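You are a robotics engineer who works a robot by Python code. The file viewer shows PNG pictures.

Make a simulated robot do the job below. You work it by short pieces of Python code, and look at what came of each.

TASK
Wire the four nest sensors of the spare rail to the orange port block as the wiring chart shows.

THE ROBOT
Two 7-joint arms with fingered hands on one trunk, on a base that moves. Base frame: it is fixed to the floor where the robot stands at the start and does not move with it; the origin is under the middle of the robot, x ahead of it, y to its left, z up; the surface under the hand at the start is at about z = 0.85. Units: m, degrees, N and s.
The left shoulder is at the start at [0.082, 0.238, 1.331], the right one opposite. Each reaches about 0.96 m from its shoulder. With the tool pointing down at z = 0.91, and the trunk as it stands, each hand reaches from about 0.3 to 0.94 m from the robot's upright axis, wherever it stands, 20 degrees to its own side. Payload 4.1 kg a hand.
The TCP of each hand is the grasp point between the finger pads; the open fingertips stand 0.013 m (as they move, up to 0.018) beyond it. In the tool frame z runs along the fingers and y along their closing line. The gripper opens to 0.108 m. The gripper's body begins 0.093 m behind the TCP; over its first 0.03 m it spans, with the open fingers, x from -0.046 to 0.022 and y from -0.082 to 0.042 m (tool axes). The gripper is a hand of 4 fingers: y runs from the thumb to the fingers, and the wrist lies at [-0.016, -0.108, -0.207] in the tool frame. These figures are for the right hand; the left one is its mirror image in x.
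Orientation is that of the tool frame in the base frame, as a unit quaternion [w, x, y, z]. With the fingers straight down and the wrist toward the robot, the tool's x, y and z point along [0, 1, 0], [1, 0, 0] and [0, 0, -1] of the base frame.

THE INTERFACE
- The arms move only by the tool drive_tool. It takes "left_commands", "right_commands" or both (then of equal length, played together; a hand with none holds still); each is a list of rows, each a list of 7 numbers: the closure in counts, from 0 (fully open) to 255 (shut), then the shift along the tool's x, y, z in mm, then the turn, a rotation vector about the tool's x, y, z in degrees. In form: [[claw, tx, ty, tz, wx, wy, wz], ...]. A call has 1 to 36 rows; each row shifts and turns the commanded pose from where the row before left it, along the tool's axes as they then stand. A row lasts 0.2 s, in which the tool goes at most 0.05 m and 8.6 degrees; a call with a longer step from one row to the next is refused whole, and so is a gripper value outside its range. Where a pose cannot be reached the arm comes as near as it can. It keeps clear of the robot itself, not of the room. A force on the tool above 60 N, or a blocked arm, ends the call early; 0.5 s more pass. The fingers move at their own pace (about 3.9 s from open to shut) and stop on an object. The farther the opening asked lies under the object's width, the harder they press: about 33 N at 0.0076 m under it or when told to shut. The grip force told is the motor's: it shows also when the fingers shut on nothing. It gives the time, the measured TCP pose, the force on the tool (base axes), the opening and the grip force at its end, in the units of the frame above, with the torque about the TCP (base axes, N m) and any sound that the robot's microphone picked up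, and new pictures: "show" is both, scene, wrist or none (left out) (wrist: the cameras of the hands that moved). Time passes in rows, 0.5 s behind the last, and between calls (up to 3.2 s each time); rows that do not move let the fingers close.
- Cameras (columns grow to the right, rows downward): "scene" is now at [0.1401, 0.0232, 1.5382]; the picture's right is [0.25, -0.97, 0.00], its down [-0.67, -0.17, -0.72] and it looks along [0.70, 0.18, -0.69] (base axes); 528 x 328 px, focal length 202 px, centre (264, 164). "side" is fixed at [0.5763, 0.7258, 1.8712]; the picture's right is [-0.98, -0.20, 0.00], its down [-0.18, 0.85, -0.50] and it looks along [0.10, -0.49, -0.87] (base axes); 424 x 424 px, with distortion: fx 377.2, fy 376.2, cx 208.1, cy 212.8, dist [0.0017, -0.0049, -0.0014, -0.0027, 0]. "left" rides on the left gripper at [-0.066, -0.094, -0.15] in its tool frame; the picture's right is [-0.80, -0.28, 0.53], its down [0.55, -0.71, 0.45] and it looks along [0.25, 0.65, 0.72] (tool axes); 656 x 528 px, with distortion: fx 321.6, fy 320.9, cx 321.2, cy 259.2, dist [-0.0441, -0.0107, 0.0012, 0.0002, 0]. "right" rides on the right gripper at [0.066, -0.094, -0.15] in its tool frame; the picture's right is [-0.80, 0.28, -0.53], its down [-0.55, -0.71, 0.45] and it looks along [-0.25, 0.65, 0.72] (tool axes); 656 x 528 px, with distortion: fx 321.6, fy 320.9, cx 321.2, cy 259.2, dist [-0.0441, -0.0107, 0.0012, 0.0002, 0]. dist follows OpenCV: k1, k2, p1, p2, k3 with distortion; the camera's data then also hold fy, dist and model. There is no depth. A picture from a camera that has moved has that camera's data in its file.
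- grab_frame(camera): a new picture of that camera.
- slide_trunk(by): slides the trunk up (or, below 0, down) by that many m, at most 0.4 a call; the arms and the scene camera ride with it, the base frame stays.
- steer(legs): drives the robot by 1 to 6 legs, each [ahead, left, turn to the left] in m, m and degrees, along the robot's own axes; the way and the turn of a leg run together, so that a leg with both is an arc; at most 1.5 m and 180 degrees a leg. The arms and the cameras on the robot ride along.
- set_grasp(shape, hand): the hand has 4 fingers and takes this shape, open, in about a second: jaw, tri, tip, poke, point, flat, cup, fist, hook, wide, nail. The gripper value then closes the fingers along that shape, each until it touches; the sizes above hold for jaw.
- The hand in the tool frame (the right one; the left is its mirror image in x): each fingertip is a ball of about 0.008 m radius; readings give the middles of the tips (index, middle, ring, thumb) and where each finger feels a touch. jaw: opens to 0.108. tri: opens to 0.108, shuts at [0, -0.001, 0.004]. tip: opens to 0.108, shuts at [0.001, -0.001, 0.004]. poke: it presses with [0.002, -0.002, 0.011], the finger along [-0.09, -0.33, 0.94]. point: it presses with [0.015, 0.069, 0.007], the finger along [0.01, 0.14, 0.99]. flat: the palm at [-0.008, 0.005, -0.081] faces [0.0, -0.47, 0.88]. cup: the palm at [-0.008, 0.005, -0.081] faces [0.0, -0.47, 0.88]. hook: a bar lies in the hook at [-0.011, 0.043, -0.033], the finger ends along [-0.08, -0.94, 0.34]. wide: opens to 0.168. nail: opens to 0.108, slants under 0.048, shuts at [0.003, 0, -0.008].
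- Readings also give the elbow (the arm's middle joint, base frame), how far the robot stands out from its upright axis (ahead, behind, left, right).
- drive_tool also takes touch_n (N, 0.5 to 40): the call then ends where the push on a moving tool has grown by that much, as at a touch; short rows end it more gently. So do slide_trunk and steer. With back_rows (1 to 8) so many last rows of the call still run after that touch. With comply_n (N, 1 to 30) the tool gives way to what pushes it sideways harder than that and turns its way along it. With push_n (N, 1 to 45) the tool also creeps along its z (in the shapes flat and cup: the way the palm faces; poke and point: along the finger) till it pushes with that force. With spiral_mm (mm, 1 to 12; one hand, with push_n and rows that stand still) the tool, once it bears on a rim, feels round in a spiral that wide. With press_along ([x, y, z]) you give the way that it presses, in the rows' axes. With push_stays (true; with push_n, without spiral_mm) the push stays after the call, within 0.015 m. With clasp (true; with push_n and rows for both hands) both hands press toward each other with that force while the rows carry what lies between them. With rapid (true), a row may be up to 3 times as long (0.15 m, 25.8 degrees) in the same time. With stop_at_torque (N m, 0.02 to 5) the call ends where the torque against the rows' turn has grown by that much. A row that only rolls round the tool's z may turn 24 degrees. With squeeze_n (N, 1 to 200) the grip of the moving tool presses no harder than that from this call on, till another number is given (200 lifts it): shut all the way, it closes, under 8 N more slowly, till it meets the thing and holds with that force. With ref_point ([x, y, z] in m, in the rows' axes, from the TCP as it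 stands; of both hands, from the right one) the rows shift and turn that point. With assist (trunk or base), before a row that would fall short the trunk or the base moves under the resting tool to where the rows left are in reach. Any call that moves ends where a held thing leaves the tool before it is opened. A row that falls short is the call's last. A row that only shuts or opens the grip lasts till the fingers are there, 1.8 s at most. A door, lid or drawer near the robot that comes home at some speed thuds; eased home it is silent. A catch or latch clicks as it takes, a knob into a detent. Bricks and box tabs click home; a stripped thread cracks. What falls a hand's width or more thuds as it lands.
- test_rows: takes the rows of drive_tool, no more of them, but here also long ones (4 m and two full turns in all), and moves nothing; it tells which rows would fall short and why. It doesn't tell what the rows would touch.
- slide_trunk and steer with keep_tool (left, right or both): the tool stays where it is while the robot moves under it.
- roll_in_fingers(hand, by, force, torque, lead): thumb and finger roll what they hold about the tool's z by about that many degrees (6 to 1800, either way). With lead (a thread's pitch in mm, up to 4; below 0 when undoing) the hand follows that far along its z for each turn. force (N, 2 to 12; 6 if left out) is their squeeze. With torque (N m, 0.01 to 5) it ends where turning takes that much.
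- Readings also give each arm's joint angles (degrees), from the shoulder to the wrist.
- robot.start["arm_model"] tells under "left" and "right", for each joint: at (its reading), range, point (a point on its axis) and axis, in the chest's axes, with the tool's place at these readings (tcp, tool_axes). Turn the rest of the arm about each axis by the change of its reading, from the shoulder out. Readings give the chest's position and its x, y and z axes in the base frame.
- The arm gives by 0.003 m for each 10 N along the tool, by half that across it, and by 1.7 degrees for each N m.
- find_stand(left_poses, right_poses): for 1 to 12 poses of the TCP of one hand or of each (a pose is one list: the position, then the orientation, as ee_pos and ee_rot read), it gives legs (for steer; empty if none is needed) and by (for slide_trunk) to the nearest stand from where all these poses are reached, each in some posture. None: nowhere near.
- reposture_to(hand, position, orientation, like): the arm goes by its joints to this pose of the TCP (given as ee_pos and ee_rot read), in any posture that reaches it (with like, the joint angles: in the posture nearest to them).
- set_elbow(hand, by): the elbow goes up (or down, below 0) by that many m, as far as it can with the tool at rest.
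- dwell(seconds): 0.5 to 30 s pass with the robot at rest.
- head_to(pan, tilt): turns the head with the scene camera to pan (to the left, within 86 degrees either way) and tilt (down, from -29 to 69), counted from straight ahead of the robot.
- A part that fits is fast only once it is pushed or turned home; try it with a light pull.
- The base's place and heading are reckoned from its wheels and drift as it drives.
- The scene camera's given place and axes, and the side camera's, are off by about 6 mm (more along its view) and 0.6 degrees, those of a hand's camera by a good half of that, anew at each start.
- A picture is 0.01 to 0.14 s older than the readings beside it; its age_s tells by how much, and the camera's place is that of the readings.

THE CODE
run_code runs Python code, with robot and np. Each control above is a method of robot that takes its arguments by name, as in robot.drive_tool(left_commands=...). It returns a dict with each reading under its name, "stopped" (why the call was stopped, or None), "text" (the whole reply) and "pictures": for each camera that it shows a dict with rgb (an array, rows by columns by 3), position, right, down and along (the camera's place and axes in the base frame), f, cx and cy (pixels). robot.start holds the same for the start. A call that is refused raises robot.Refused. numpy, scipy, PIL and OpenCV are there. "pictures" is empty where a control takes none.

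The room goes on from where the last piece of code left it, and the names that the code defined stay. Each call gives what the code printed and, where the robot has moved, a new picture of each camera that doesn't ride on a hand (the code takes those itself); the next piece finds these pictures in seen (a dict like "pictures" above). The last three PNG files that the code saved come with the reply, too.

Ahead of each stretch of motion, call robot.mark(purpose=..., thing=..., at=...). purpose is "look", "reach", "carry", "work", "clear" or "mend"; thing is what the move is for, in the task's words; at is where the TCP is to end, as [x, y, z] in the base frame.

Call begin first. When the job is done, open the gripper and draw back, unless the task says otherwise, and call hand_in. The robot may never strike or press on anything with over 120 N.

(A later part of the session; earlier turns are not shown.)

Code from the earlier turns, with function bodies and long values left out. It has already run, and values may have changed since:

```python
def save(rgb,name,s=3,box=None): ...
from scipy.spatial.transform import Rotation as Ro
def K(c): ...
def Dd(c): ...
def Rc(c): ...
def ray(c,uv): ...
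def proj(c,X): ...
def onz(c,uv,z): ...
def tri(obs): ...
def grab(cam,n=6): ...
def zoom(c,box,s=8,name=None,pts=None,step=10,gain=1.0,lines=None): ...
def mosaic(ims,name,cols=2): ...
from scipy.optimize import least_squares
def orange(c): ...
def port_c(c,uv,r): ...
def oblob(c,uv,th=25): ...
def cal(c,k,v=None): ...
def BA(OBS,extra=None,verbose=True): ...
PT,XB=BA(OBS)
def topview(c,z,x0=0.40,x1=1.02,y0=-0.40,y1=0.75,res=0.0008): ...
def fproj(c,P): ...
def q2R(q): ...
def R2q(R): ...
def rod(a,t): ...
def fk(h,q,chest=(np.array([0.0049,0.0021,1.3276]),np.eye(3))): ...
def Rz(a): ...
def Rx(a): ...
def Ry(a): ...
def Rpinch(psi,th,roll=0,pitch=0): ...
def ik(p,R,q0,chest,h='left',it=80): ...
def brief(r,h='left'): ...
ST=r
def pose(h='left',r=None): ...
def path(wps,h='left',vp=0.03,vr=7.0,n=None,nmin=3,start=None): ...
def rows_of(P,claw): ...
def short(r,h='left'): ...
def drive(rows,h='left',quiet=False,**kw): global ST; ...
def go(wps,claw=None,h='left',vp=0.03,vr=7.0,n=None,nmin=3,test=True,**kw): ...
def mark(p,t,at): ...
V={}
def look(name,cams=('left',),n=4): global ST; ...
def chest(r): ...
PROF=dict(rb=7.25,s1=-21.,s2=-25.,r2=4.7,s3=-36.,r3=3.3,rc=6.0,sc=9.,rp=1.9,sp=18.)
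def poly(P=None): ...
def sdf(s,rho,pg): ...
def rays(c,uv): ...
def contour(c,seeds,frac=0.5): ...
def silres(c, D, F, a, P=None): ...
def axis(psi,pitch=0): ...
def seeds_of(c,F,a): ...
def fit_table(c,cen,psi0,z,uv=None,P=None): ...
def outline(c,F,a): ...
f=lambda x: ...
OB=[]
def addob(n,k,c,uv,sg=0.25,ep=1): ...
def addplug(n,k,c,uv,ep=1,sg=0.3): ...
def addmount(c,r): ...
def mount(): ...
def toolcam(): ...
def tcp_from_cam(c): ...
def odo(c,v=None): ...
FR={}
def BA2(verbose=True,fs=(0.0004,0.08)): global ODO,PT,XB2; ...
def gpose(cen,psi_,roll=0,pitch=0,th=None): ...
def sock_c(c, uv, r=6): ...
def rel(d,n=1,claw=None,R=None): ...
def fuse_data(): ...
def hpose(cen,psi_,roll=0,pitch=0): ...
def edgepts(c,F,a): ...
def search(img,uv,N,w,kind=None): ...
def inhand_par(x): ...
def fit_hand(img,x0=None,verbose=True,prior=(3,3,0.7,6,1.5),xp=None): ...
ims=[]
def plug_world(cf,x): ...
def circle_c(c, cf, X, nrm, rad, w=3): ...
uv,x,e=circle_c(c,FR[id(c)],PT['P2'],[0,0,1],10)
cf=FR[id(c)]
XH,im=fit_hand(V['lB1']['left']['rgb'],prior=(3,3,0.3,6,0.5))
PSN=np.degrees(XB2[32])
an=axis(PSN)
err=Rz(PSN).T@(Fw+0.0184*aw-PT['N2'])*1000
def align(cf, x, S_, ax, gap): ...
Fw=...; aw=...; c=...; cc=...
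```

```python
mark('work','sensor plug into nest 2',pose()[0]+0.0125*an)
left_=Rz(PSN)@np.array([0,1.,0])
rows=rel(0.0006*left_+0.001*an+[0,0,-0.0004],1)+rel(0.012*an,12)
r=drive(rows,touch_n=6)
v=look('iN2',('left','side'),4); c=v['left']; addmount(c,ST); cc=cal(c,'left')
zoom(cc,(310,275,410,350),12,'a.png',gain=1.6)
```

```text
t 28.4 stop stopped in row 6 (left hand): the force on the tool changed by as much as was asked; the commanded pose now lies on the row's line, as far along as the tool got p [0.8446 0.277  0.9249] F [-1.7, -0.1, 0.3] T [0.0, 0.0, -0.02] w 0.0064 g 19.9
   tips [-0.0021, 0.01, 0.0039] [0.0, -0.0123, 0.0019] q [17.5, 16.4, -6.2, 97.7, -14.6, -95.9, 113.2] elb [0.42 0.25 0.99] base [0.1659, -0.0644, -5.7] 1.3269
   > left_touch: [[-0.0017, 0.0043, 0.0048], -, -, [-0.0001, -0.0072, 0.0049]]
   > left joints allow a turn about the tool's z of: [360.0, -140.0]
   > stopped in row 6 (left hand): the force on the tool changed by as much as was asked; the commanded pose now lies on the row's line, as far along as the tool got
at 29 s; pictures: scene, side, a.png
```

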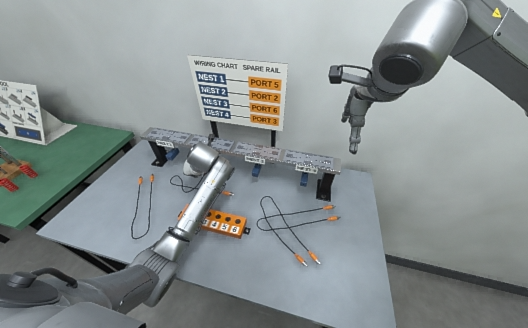

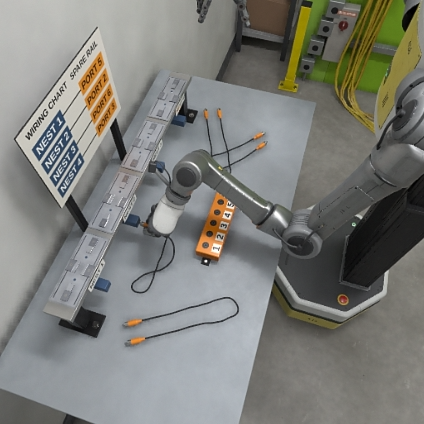

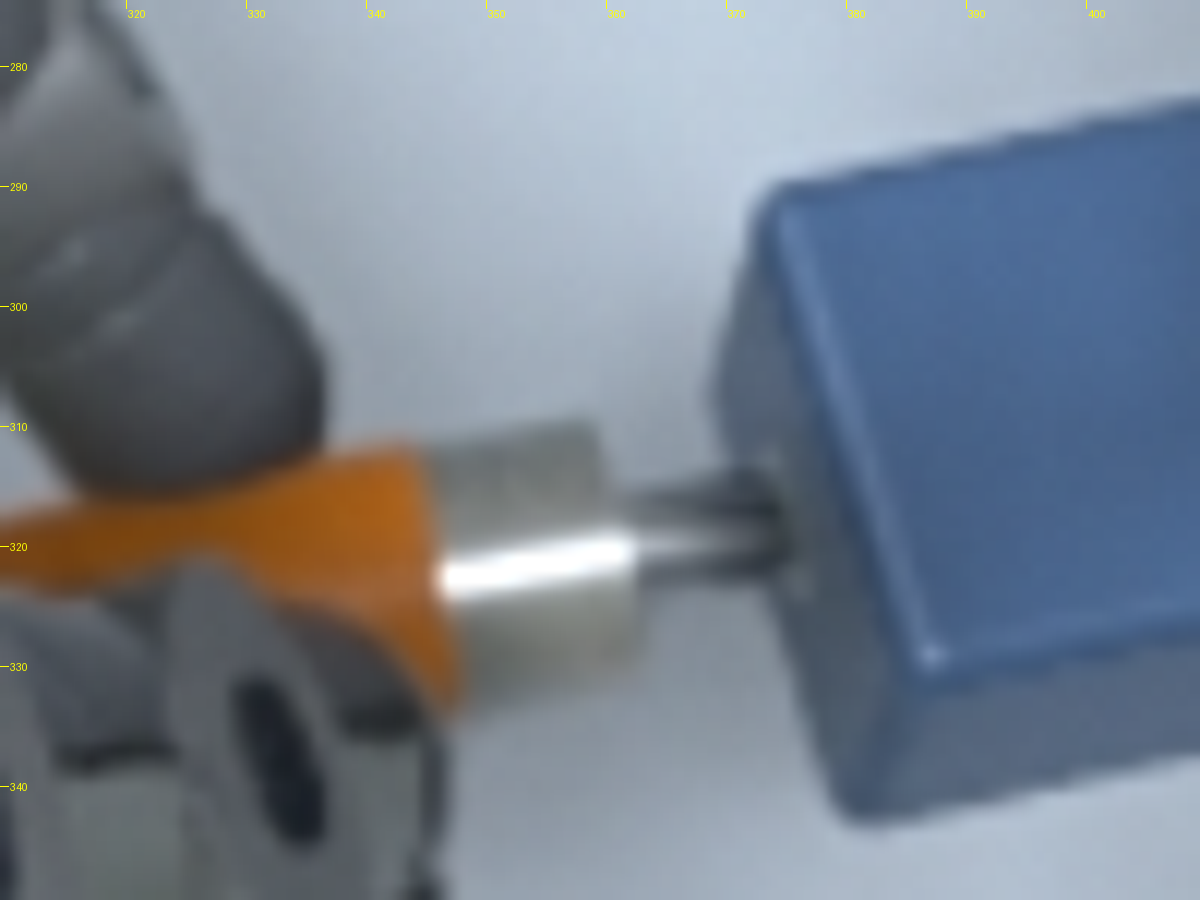

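```python
v=look('iN2b',('side',),16); cs=cal(odo(v['side']),'side')
BX=dict(w=12.5,h=12.5,rr=1.2)
def boxedges(cam,S_,w,h,Lb=0.03):
    # outline edges (silhouette only) of the sensor's box, with rounded edges
    Rn=Rz(PSN); o=Rn.T@(cam['position']-S_)*1000; rr=BX['rr']; E=[]
    faces={'f':(np.array([-1.,0,0]),0),'l':(np.array([0,1.,0]),w),'r':(np.array([0,-1.,0]),w),'u':(np.array([0,0,1.]),h),'d':(np.array([0,0,-1.]),h)}
    vis={k:o@n>d for k,(n,d) in faces.items()}
    for f1,f2 in ['fl','fr','fu','fd','lu','ld','ru','rd']:
        if vis[f1]==vis[f2]: continue
        (n1,d1),(n2,d2)=faces[f1],faces[f2]; e=np.abs(np.cross(n1,n2)); b=n1*(d1-rr)+n2*(d2-rr)
        for t in (np.linspace(-10,10,11) if f1=='f' else np.linspace(3,Lb*1000,14)):
            q=b+e*t; n=np.cross(e,q-o); n/=np.linalg.norm(n); n*=np.sign(n@(n1+n2)); E.append((q+rr*n,n,f1+f2))
    X=S_+np.array([Rn@e[0] for e in E])/1000; uv=fproj(cam,X); N=fproj(cam,X+np.array([Rn@e[1] for e in E])*1e-4)-uv
    return uv,N/np.linalg.norm(N,axis=1)[:,None],[e[2] for e in E]
def fit_box(cam,S_,size=False,prior=3.,w0=5):
    img=np.asarray(cam['rgb'],float); x=np.r_[0,0,0,BX['w'],BX['h']]; d=S_-cam['position']; d/=np.linalg.norm(d)
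    g=lambda x:boxedges(cam,S_+x[:3]/1000,x[3],x[4])
    for w in (w0,3,1.5,1.5):
        uv,N,nm=g(x); q,ws=search(img,uv,N,w)
        def f(x):
            u=g(x)[0]
            if len(u)!=len(q): return np.full(len(q)+6,1e3)
            return np.r_[((u-q)*N).sum(1)*ws/0.25,x[:3]/5,x[:3]@d/(0.01 if size else prior),(x[3:]-[BX['w'],BX['h']])/(3 if size else 0.001)]
        s=least_squares(f,x,loss='soft_l1' if w>2 else 'cauchy'); x=s.x
    return S_+x[:3]/1000,x,x[:3]@d,np.median(np.abs(s.fun[:len(q)]))*0.25,g(x)[0]
for k,n in [('hB1','N3'),('gB1','N3'),('tB1','N3'),('pN2','N2')]:
    cam=FR[id(V[k]['left'])]; print(k,fit_box(cam,PT[n],True)[:4])
for k in ['pN2','qN2','iN2']:
    cam=cal(V[k]['left'],'left'); S2,x,dd,e,uv=fit_box(cam,PT['N2'],True); Fw,aw=plug_world(cam,XH); print(k,x,e,Rz(PSN).T@(Fw+0.0184*aw-S2)*1000)
for k,t,Rt,p,pc,Rcam in fuse_data(): print(k,t,(p-t)*1000,(pc-t)*1000)
S2,x,dd,e,uv=fit_box(cal(odo(V['pN2']['side']),'side'),PT['N2'],True,w0=1.5); print('side',x,e)
mosaic([zoom(cs,(125,208,165,238),22,gain=1.3,pts=uv,lines=outline(cs,S2-0.0184*an,an)),zoom(cs,(125,208,165,238),22,gain=1.3)],'a.png',1)
```

```text
hB1 (array([0.8569, 0.0702, 0.9192]), array([ 0.5467,  0.1432,  0.3607, 12.7942, 12.6399]), np.float64(-2.746078594283837e-07), np.float64(0.05949733558842097))
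gB1 (array([0.8567, 0.0703, 0.919 ]), array([ 0.2971,  0.288 ,  0.134 , 12.8115, 12.6386]), np.float64(4.722151736229606e-07), np.float64(0.06011871945556267))
tB1 (array([0.8567, 0.0703, 0.9191]), array([ 0.3422,  0.2693,  0.2043, 12.826 , 12.6846]), np.float64(1.1334258524259587e-06), np.float64(0.07424268480605745))
pN2 (array([0.8774, 0.2699, 0.919 ]), array([ 0.7102, -0.3173,  0.1432, 12.779 , 13.0419]), np.float64(-2.492908659154057e-06), np.float64(0.05176138170730085))
pN2 [ 0.6059 -0.2517  0.1287 12.7507 13.0045] 0.05136616321585513 [-15.7348  -3.303   -1.8312]
qN2 [ 1.5266 -0.9907  0.096  12.8637 13.35  ] 0.10002645148971909 [-3.5552 -0.9844  1.6591]
iN2 [ 0.757  -0.5952  0.0074 12.7689 13.2774] 0.09174070726601222 [-0.2688  0.4211  0.0925]
hB1 [0.8016 0.1222 0.9388] [ 4.4907  0.0376 -2.3531] [ 4.8469  1.2078 -3.3395]
gB1 [0.8241 0.1086 0.8736] [ 3.9986  0.122  -3.2716] [ 3.9647 -0.5233 -3.3353]
tB1 [0.8249 0.1072 0.8675] [ 3.6332  0.2123 -4.3356] [ 3.4087 -0.3023 -3.0688]
cB1 [0.8246 0.1069 0.8675] [ 3.9039  0.7315 -4.6597] [ 3.7509  0.2541 -3.5147]
lB1 [0.8207 0.11   0.894 ] [ 3.9399  1.4903 -2.5732] [ 4.5953  0.5665 -2.8865]
pN2 [0.825  0.2753 0.9261] [ 5.6126 -0.5552 -3.8062] [ 4.8784  0.2739 -4.5845]
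qN2 [0.8383 0.2754 0.9283] [ 5.887   0.9307 -4.6588] [ 4.7433  0.1588 -3.3178]
iN2 [0.8432 0.2764 0.9262] [ 1.4351  0.5995 -1.2608] [ 2.5502  0.6022 -2.7762]
side [ 0.4441 -0.5421  0.4052 12.5756 12.9614] 0.07677306987593875
at 29 s; pictures: a.png
```

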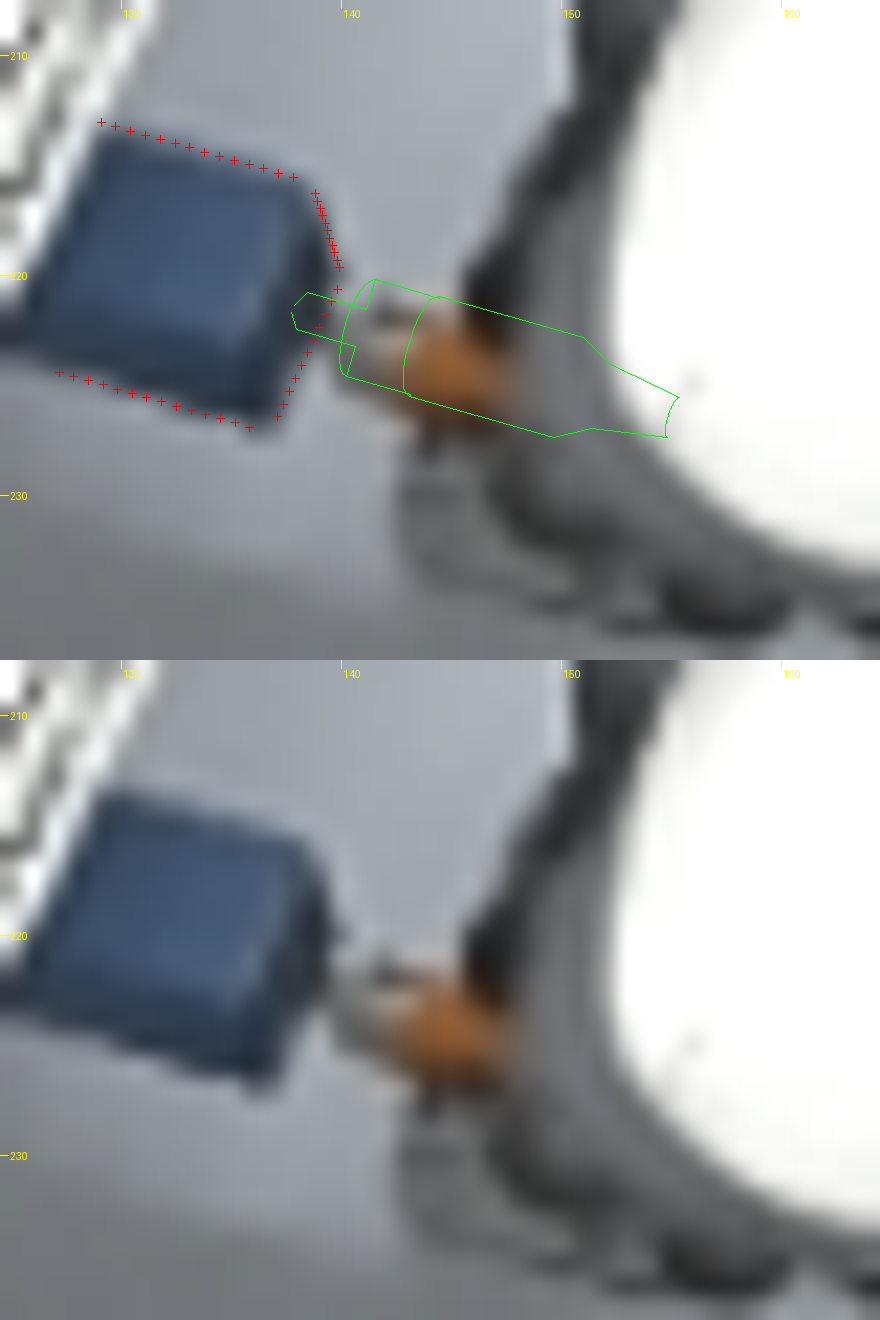

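```python
r=robot.dwell(seconds=1.0); ST=r; short(r)
v=look('iN2c',('left',),6); cam=cal(v['left'],'left'); S2,x,dd,e,uv=fit_box(cam,PT['N2'],True); Fw,aw=plug_world(cam,XH); print(x,e,Rz(PSN).T@(Fw+0.0184*aw-S2)*1000)
for k,t,Rt,p,pc,Rcam in fuse_data()[-4:]: print(k,t,(p-t)*1000,(pc-t)*1000,V[k]['st']['chest position'],V[k]['st']['chest axes'][2])
mosaic([zoom(V[k]['side'],(128,208,158,234),20,gain=1.3) for k in ['pN2','qN2','iN2','iN2b']]+[zoom(v['left'],(350,295,395,340),12,gain=2.2),zoom(V['qN2']['left'],(350,295,395,340),12,gain=2.2)],'a.png',2)
```

```text
t 29.8 stop None p [0.8448 0.2769 0.9248] F [-0.9, -0.5, 0.2] T [0.02, -0.06, -0.02] w 0.0063 g 19.6
   tips [-0.0031, 0.0105, 0.0051] [-0.0015, -0.0132, 0.0029] q [17.6, 16.2, -6.1, 97.6, -14.8, -96.1, 113.6] elb [0.42 0.25 0.99] base [0.1659, -0.0644, -5.7] 1.3269
   > left_mean force: [-0.96, -0.17, -0.01]
   > left_touch: [[-0.0013, 0.0061, 0.0048], -, -, [-0.0014, -0.0057, 0.0046]]
   > right_mean force: [0.1, -0.2, 0.01]
[-0.2455 -0.565  -0.2328 12.6921 13.2798] 0.07599230142072858 [-0.0652  0.9625 -0.8   ]
pN2 [0.825  0.2753 0.9261] [ 5.6126 -0.5552 -3.8062] [ 4.8784  0.2739 -4.5845] [0.1709, -0.0651, 1.3282] [0.0044, -0.0002, 1.0]
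qN2 [0.8383 0.2754 0.9283] [ 5.887   0.9307 -4.6588] [ 4.7433  0.1588 -3.3178] [0.1705, -0.0649, 1.3282] [0.0041, -0.0001, 1.0]
iN2 [0.8432 0.2764 0.9262] [ 1.4351  0.5995 -1.2608] [ 2.5502  0.6022 -2.7762] [0.1723, -0.0652, 1.3269] [0.0038, -0.0001, 1.0]
iN2c [0.8432 0.2761 0.9261] [ 1.5527  0.7972 -1.3481] [ 1.6669  1.1711 -3.8648] [0.1725, -0.0653, 1.3269] [0.004, -0.0002, 1.0]
at 30 s; pictures: scene, side, a.png
```

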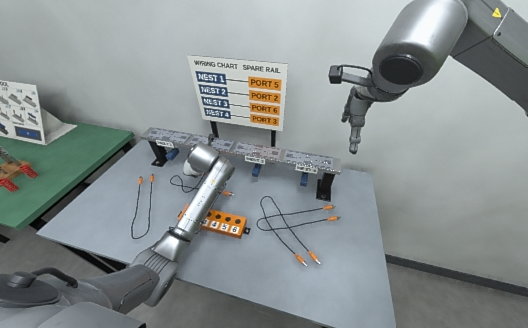

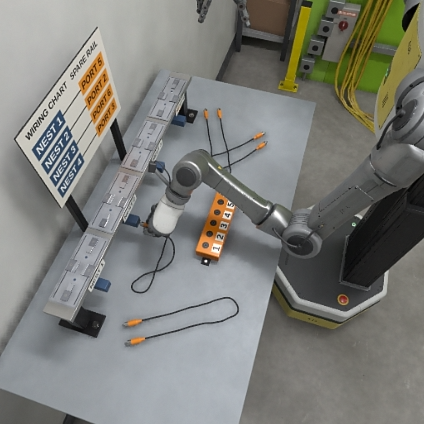

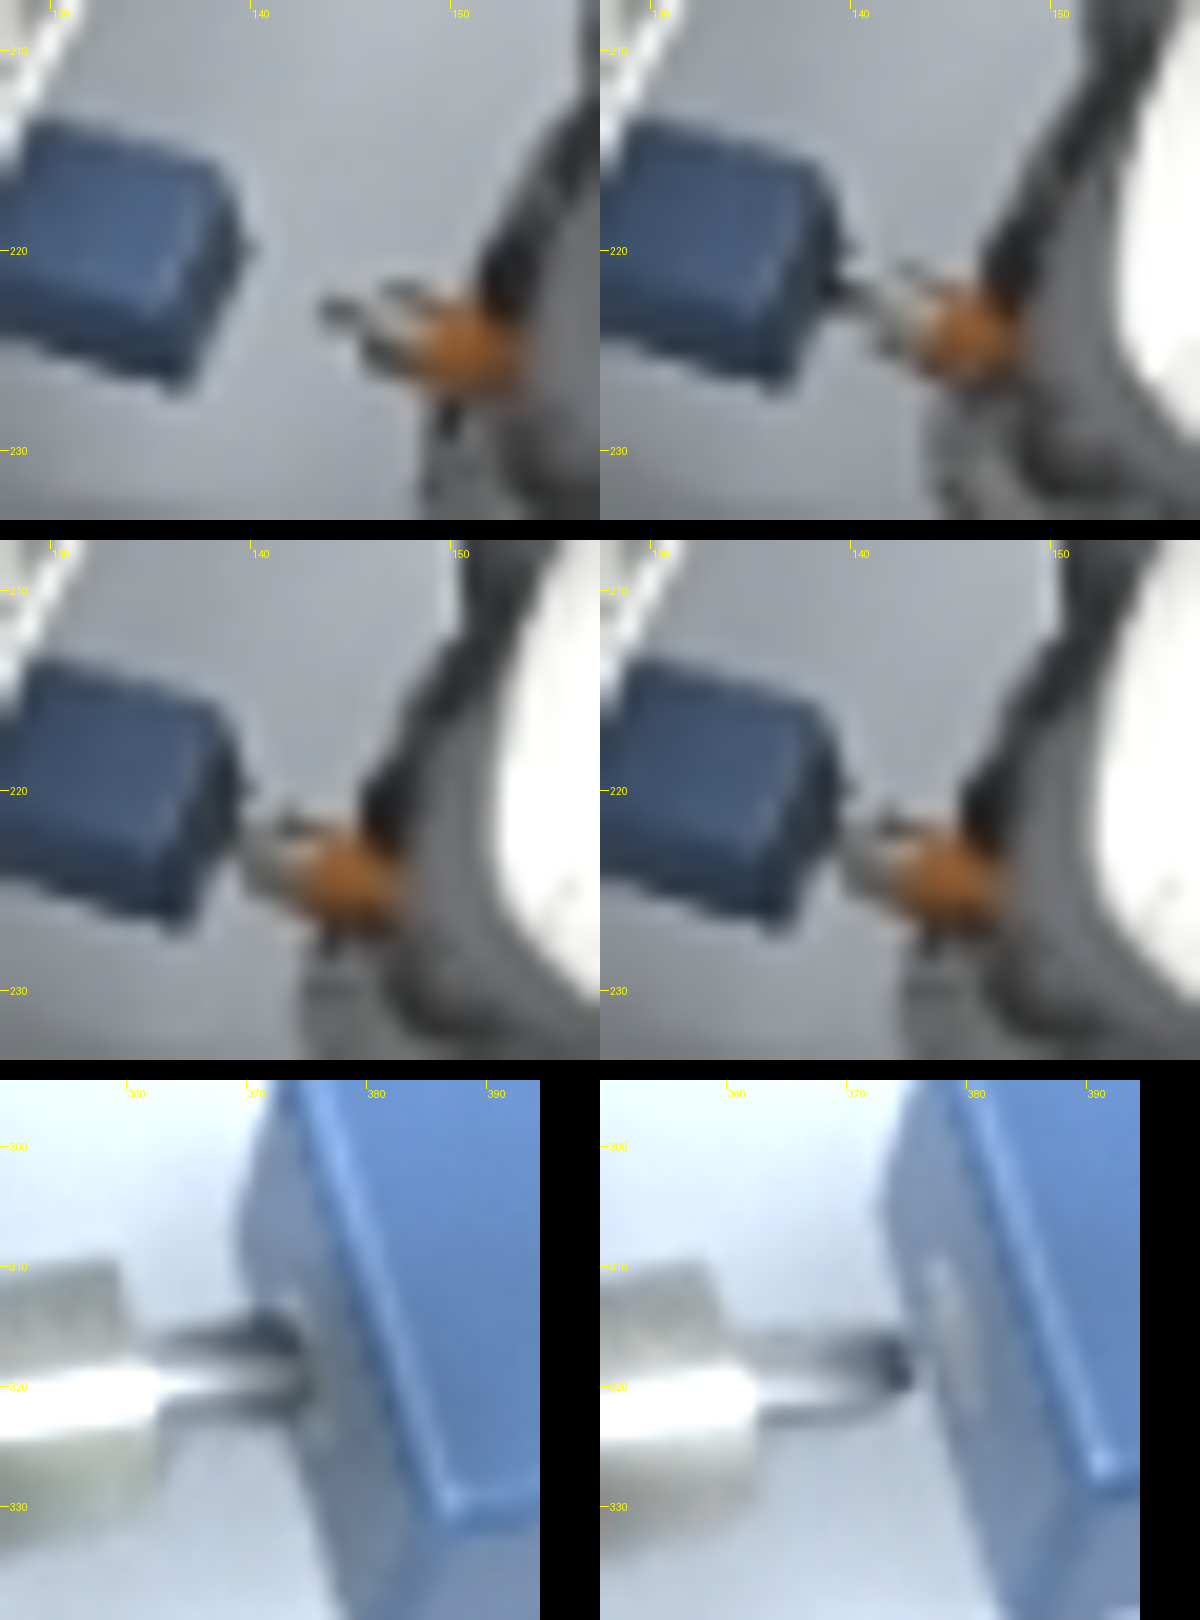

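```python
up_=V['iN2']['left']['position']-PT['N2']; up_-=an*(up_@an); up_/=np.linalg.norm(up_); print(up_)
r=drive(rel(0.0017*up_,1)+rel([0,0,0],3))
v=look('jN2',('left','side'),6); cam=cal(v['left'],'left'); S2,x,dd,e,uv=fit_box(cam,PT['N2'],True); Fw,aw=plug_world(cam,XH); print(x,e,Rz(PSN).T@(Fw+0.0184*aw-S2)*1000)
for k,t,Rt,p,pc,Rcam in fuse_data()[-3:]: print(k,t,(p-t)*1000,(pc-t)*1000,V[k]['st']['chest position'],V[k]['st']['chest axes'][2])
mosaic([zoom(V[k]['side'],(128,208,158,234),20,gain=1.3) for k in ['iN2b','jN2']]+[zoom(V[k]['left'],(340,295,395,340),12,gain=1.8) for k in ['iN2c','jN2']],'a.png',2)
```

```text
[-0.0305 -0.3007  0.9532]
t 30.7 stop None p [0.8461 0.2762 0.926 ] F [0.1, -2.3, 0.2] T [-0.01, -0.06, -0.03] w 0.0062 g 19.6
   tips [-0.0007, 0.0103, 0.0044] [-0.0015, -0.0132, 0.0029] q [17.8, 16.2, -6.1, 97.7, -14.9, -96.4, 113.5] elb [0.42 0.24 0.99] base [0.1659, -0.0645, -5.7] 1.327
   > left_mean force: [-0.6, -1.49, 0.57]
   > left_touch: [[0.0001, 0.0064, 0.0055], -, -, [0.0003, -0.0078, 0.0055]]
   > right_mean force: [-0.09, -0.19, -0.13]
   > left joints allow a turn about the tool's z of: [360.0, -140.0]
[ 0.0697 -1.1682 -0.3461 12.7369 13.2781] 0.07695515458361257 [ 0.0982 -0.3176  1.5332]
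iN2 [0.8432 0.2764 0.9262] [ 1.4351  0.5995 -1.2608] [ 2.5502  0.6022 -2.7762] [0.1723, -0.0652, 1.3269] [0.0038, -0.0001, 1.0]
iN2c [0.8432 0.2761 0.9261] [ 1.5527  0.7972 -1.3481] [ 1.6669  1.1711 -3.8648] [0.1725, -0.0653, 1.3269] [0.004, -0.0002, 1.0]
jN2 [0.8438 0.2756 0.9286] [ 2.2631  0.6387 -2.6286] [ 1.4239 -0.1576 -4.1722] [0.1725, -0.0655, 1.327] [0.0039, -0.0003, 1.0]
at 31 s; pictures: scene, side, a.png
```

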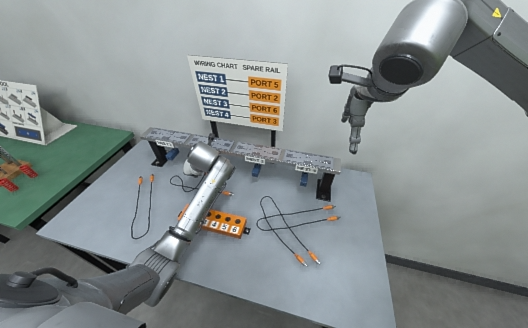

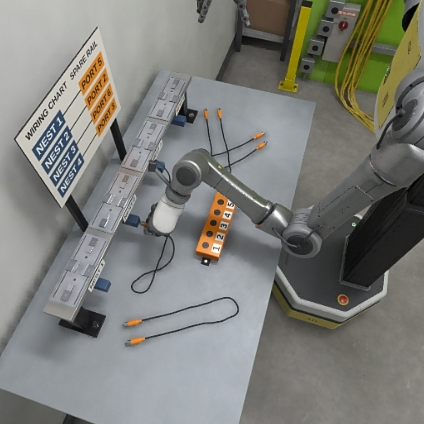

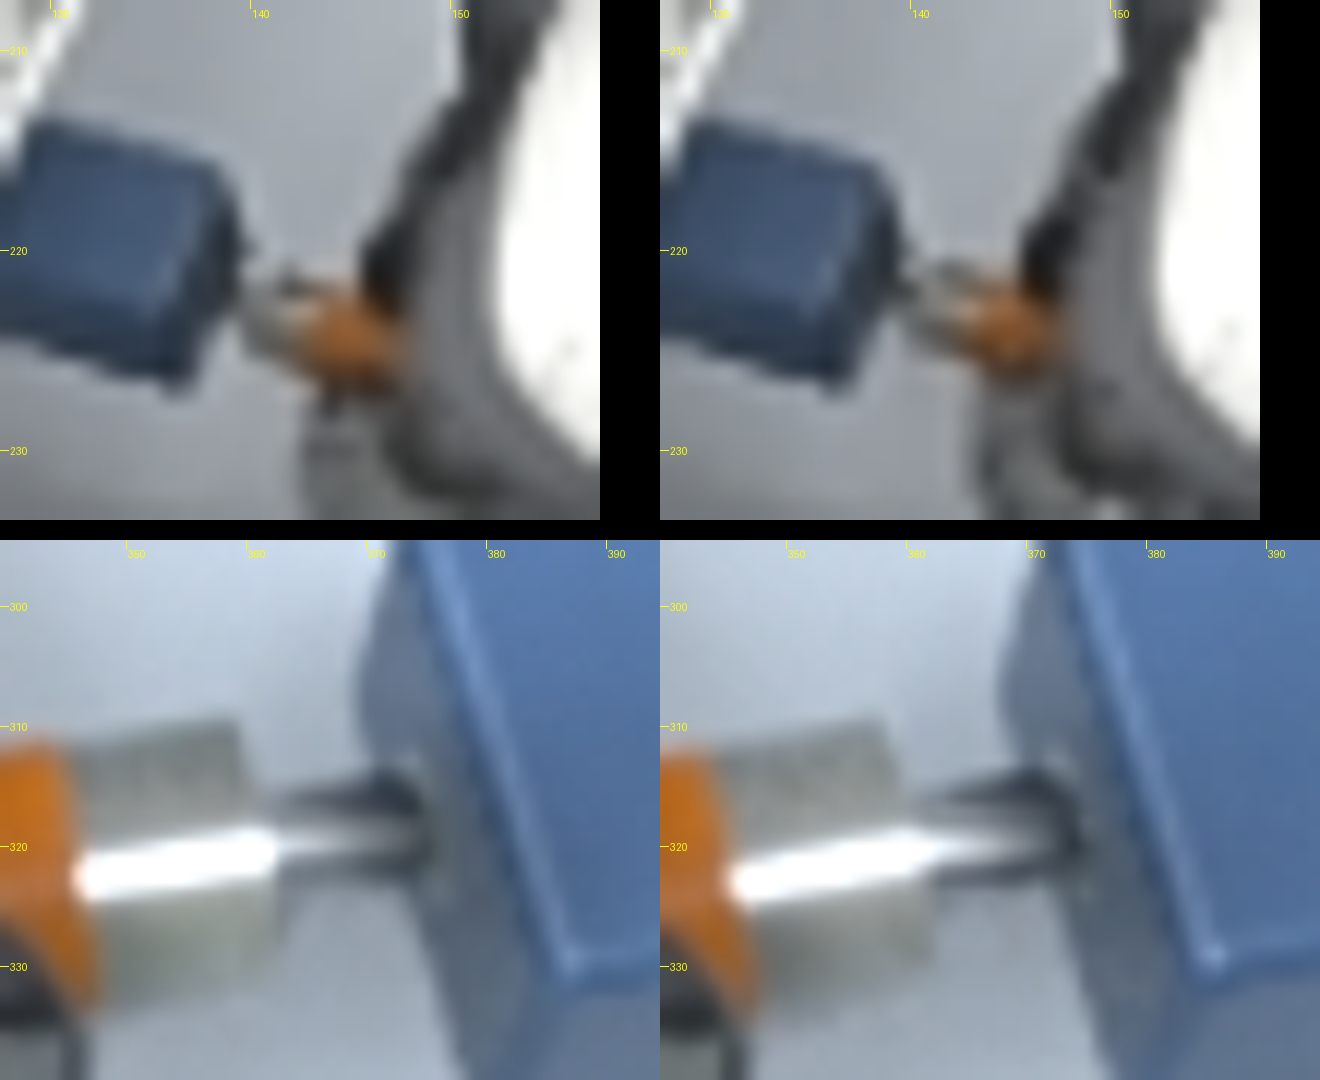

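```python
rows=rel(-0.0003*left_+0.001*an,1)+rel(0.011*an,11)
r=drive(rows,touch_n=12)
v=look('kN2',('left','side'),4); c=v['left']
zoom(c,(310,275,410,350),12,'a.png',gain=1.6)
```

```text
t 33.5 stop stopped in row 11 (left hand): the force on the tool changed by as much as was asked; the commanded pose now lies on the row's line, as far along as the tool got p [0.8522 0.2745 0.9264] F [-2.1, -1.4, 0.1] T [-0.02, -0.03, -0.05] w 0.0062 g 19.6
   tips [-0.0007, 0.0103, 0.0044] [-0.0015, -0.0132, 0.0029] q [18.8, 16.1, -6.0, 96.4, -14.8, -96.3, 113.2] elb [0.43 0.24 0.99] base [0.166, -0.0644, -5.7] 1.3269
   > left_touch: [[-0.0003, 0.0062, 0.0054], -, -, [0.0002, -0.0076, 0.005]]
   > left joints allow a turn about the tool's z of: [360.0, -140.0]
   > stopped in row 11 (left hand): the force on the tool changed by as much as was asked; the commanded pose now lies on the row's line, as far along as the tool got
at 33 s; pictures: scene, side, a.png
```

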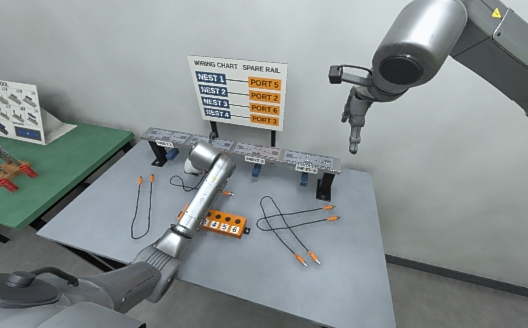

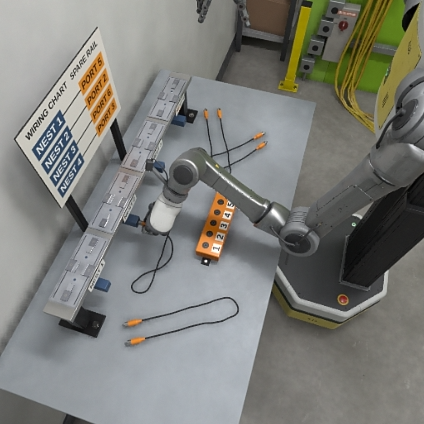

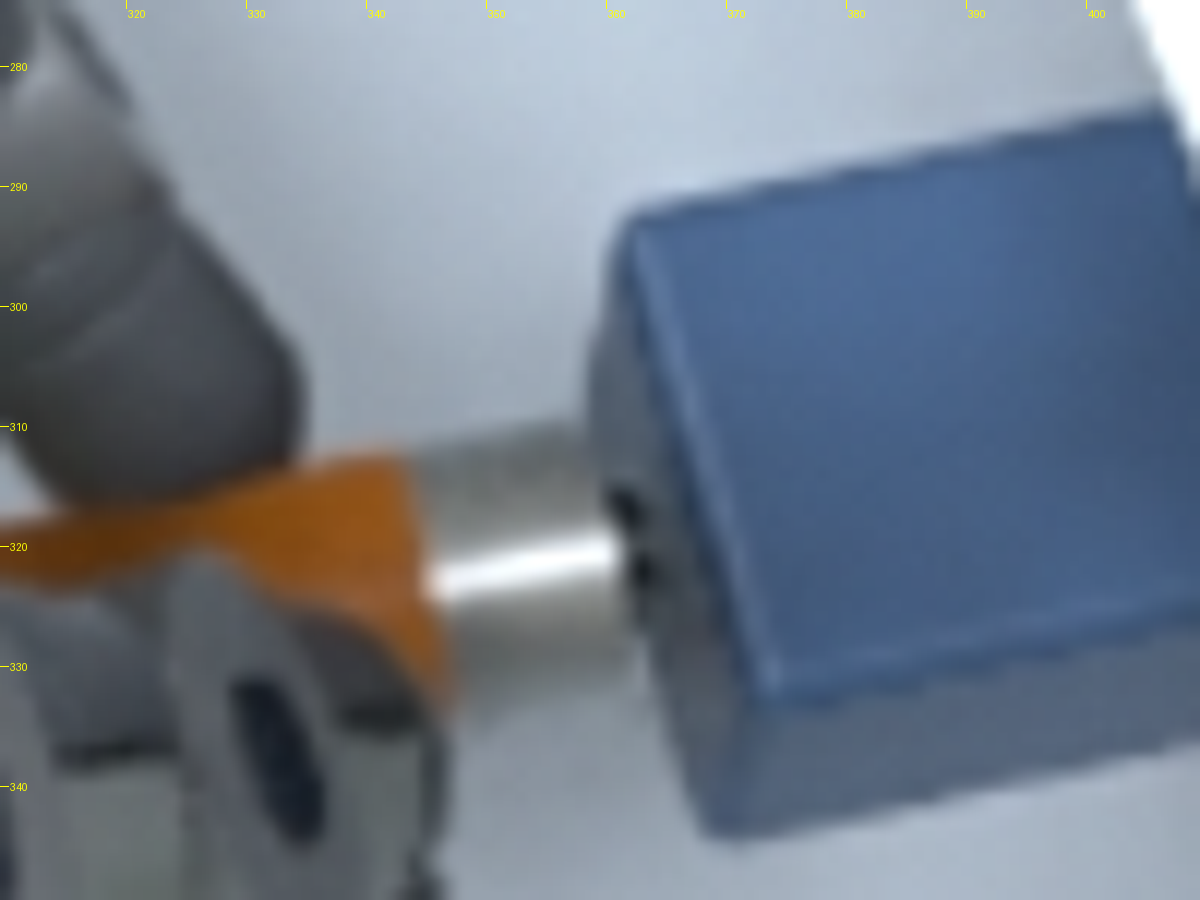

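```python
r=drive(rel(0.010*an,10),touch_n=25)
v=look('mN2',('left','side'),4); c=v['left']
zoom(c,(310,275,410,350),12,'a.png',gain=1.6)
```

```text
t 36.0 stop None p [0.8565 0.2744 0.9258] F [-17.2, -1.4, 2.9] T [-0.01, 0.05, -0.06] w 0.0065 g 20.3
   tips [-0.0007, 0.0103, 0.0044] [-0.0007, -0.0121, 0.0032] q [19.8, 16.1, -5.9, 94.8, -14.6, -96.1, 113.1] elb [0.43 0.24 0.99] base [0.1658, -0.0644, -5.7] 1.3284
   > left_touch: [[0.0002, 0.0052, 0.0052], -, -, [-0.0001, -0.0068, 0.0054]]
   > left joints allow a turn about the tool's z of: [360.0, -130.0]
   > heard: snap
at 36 s; pictures: scene, side, a.png
```

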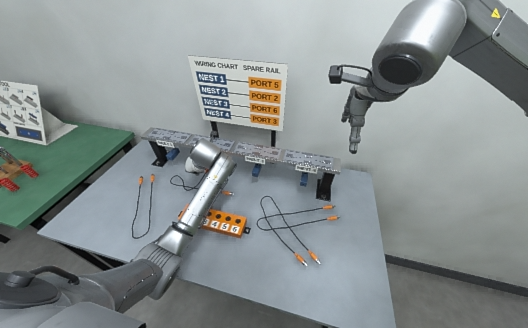

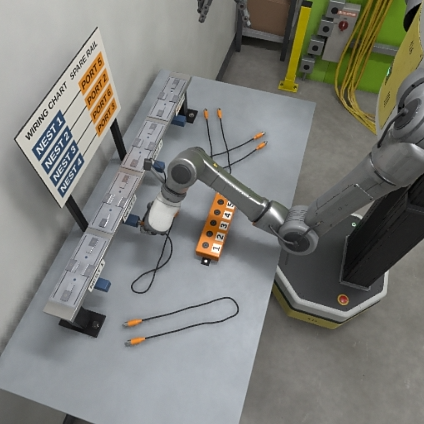

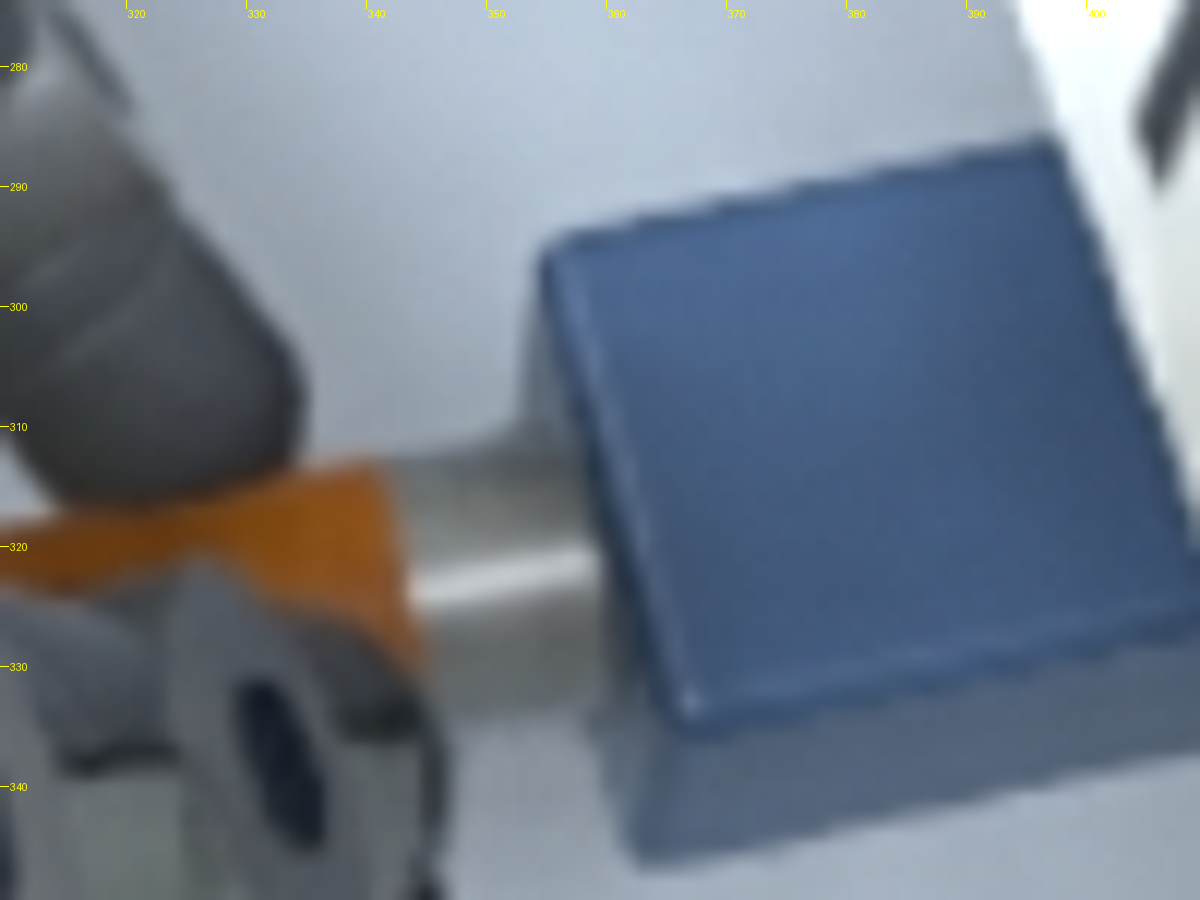

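```python
r=drive(rel(-0.007*an,3)+rel([0,0,0],2))
v=look('uN2',('left','side'),4); c=v['left']
zoom(c,(310,275,410,350),12,'a.png',gain=1.6)
for k,t,Rt,p,pc,Rcam in fuse_data()[-4:]: print(k,t,(p-t)*1000,(pc-t)*1000,V[k]['st']['chest position'],V[k]['st']['chest axes'][2])
```

```text
t 37.5 stop None p [0.8548 0.2752 0.9267] F [-2.8, -1.1, 1.3] T [-0.02, 0.01, 0.01] w 0.007 g 20.3
   tips [-0.0024, 0.0102, 0.0039] [-0.0007, -0.0121, 0.0032] q [19.2, 15.9, -5.8, 95.7, -14.9, -96.1, 113.2] elb [0.43 0.24 0.99] base [0.1659, -0.0644, -5.7] 1.3274
   > left_mean force: [-4.41, -1.02, 2.09]
   > left_touch: [[-0.0012, 0.0047, 0.0048], -, -, [0.0, -0.0072, 0.0056]]
   > right_mean force: [-0.19, 0.13, -0.05]
   > left joints allow a turn about the tool's z of: [360.0, -140.0]
jN2 [0.8438 0.2756 0.9286] [ 2.2631  0.6387 -2.6286] [ 1.4239 -0.1576 -4.1722] [0.1725, -0.0655, 1.327] [0.0039, -0.0003, 1.0]
kN2 [0.85   0.2743 0.929 ] [ 2.196   0.2352 -2.6335] [ 0.7953  1.2736 -3.5361] [0.1723, -0.0653, 1.3269] [0.0037, -0.0002, 1.0]
mN2 [0.8525 0.2749 0.9311] [ 3.9699 -0.453  -5.3237] [ 3.5212 -0.4974 -4.6351] [0.1677, -0.0651, 1.3284] [0.0013, -0.0005, 1.0]
uN2 [0.8523 0.2732 0.9292] [ 2.4884  1.9893 -2.4597] [ 1.8506  1.5115 -3.5855] [0.1718, -0.0663, 1.3274] [0.0033, -0.0004, 1.0]
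at 37 s; pictures: scene, side, a.png
```

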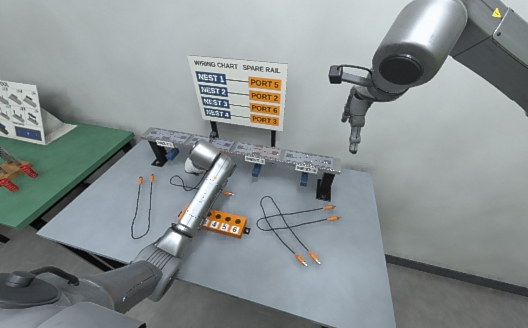

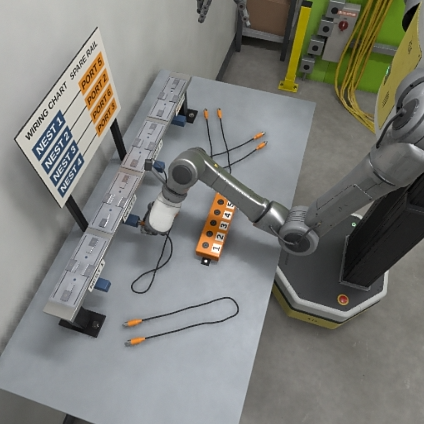

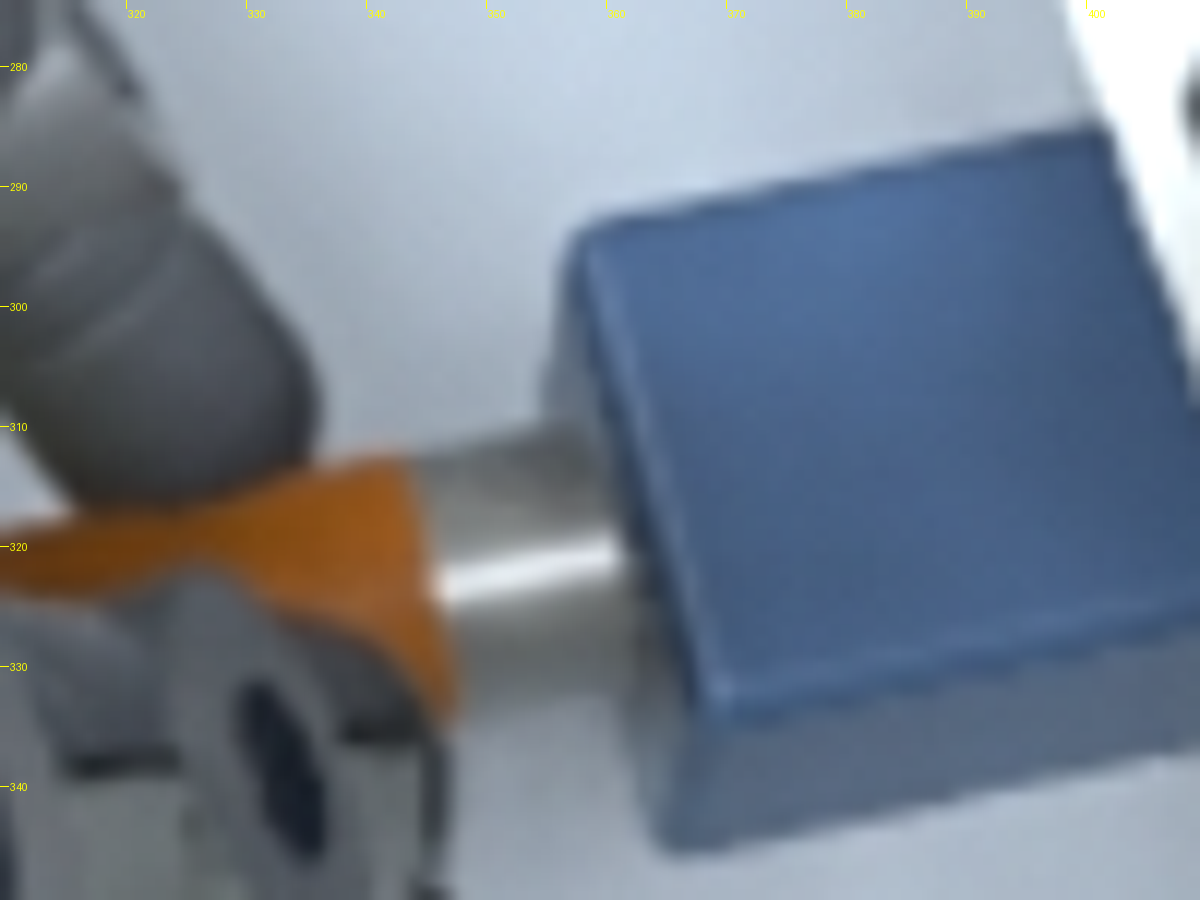

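```python
r=drive(rel(-0.003*an,2)+rel([0,0,0],2))
v=look('wN2',('left','side','scene'),4); c=v['left']
zoom(c,(310,275,410,350),10,'a.png',gain=1.6)
cs=cal(odo(v['side']),'side'); topview(cs,0.853).save('b.png'); save(c['rgb'],'c.png',1.5)
cc=cal(v['scene'],'scene'); print(fit_table(cc,PT['B2'],-101,0.8575)[:4])
```

```text
t 38.8 stop None p [0.8544 0.2752 0.9251] F [2.3, -0.4, 2.5] T [-0.04, 0.01, 0.01] w 0.007 g 20.7
   tips [-0.0024, 0.0102, 0.0039] [-0.0007, -0.0121, 0.0032] q [18.9, 15.9, -5.7, 96.1, -15.0, -96.0, 113.1] elb [0.43 0.24 0.99] base [0.1659, -0.0644, -5.7] 1.327
   > left_mean force: [2.18, -1.2, 2.36]
   > left_touch: [[-0.001, 0.0053, 0.0049], -, -, [-0.0003, -0.0067, 0.0045]]
   > right_mean force: [0.02, 0.17, -0.04]
   > left joints allow a turn about the tool's z of: [360.0, -140.0]
Traceback (most recent call last):
  File "code32", line 6, in <module>
    cc=cal(v['scene'],'scene'); print(fit_table(cc,PT['B2'],-101,0.8575)[:4])
                                      ~~~~~~~~~^^^^^^^^^^^^^^^^^^^^^^^^^
  File "code13", line 34, in fit_table
    cu=contour(c,seeds_of(c,F,a) if uv is None else [uv]); D=rays(c,cu)
                                                             ~~~~^^^^^^
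  File "code13", line 14, in rays
    p=cv2.undistortPoints(np.array(uv,float)[:,None],K(c),Dd(c))[:,0]
      ~~~~~~~~~~~~~~~~~~~^^^^^^^^^^^^^^^^^^^^^^^^^^^^^^^^^^^^^^^
cv2.error: OpenCV(4.12.0) /io/opencv/modules/core/src/matrix_expressions.cpp:24: error: (-5:Bad argument) Matrix operand is an empty matrix. in function 'checkOperandsExist'
at 39 s; pictures: scene, side, a.png, b.png, c.png
```

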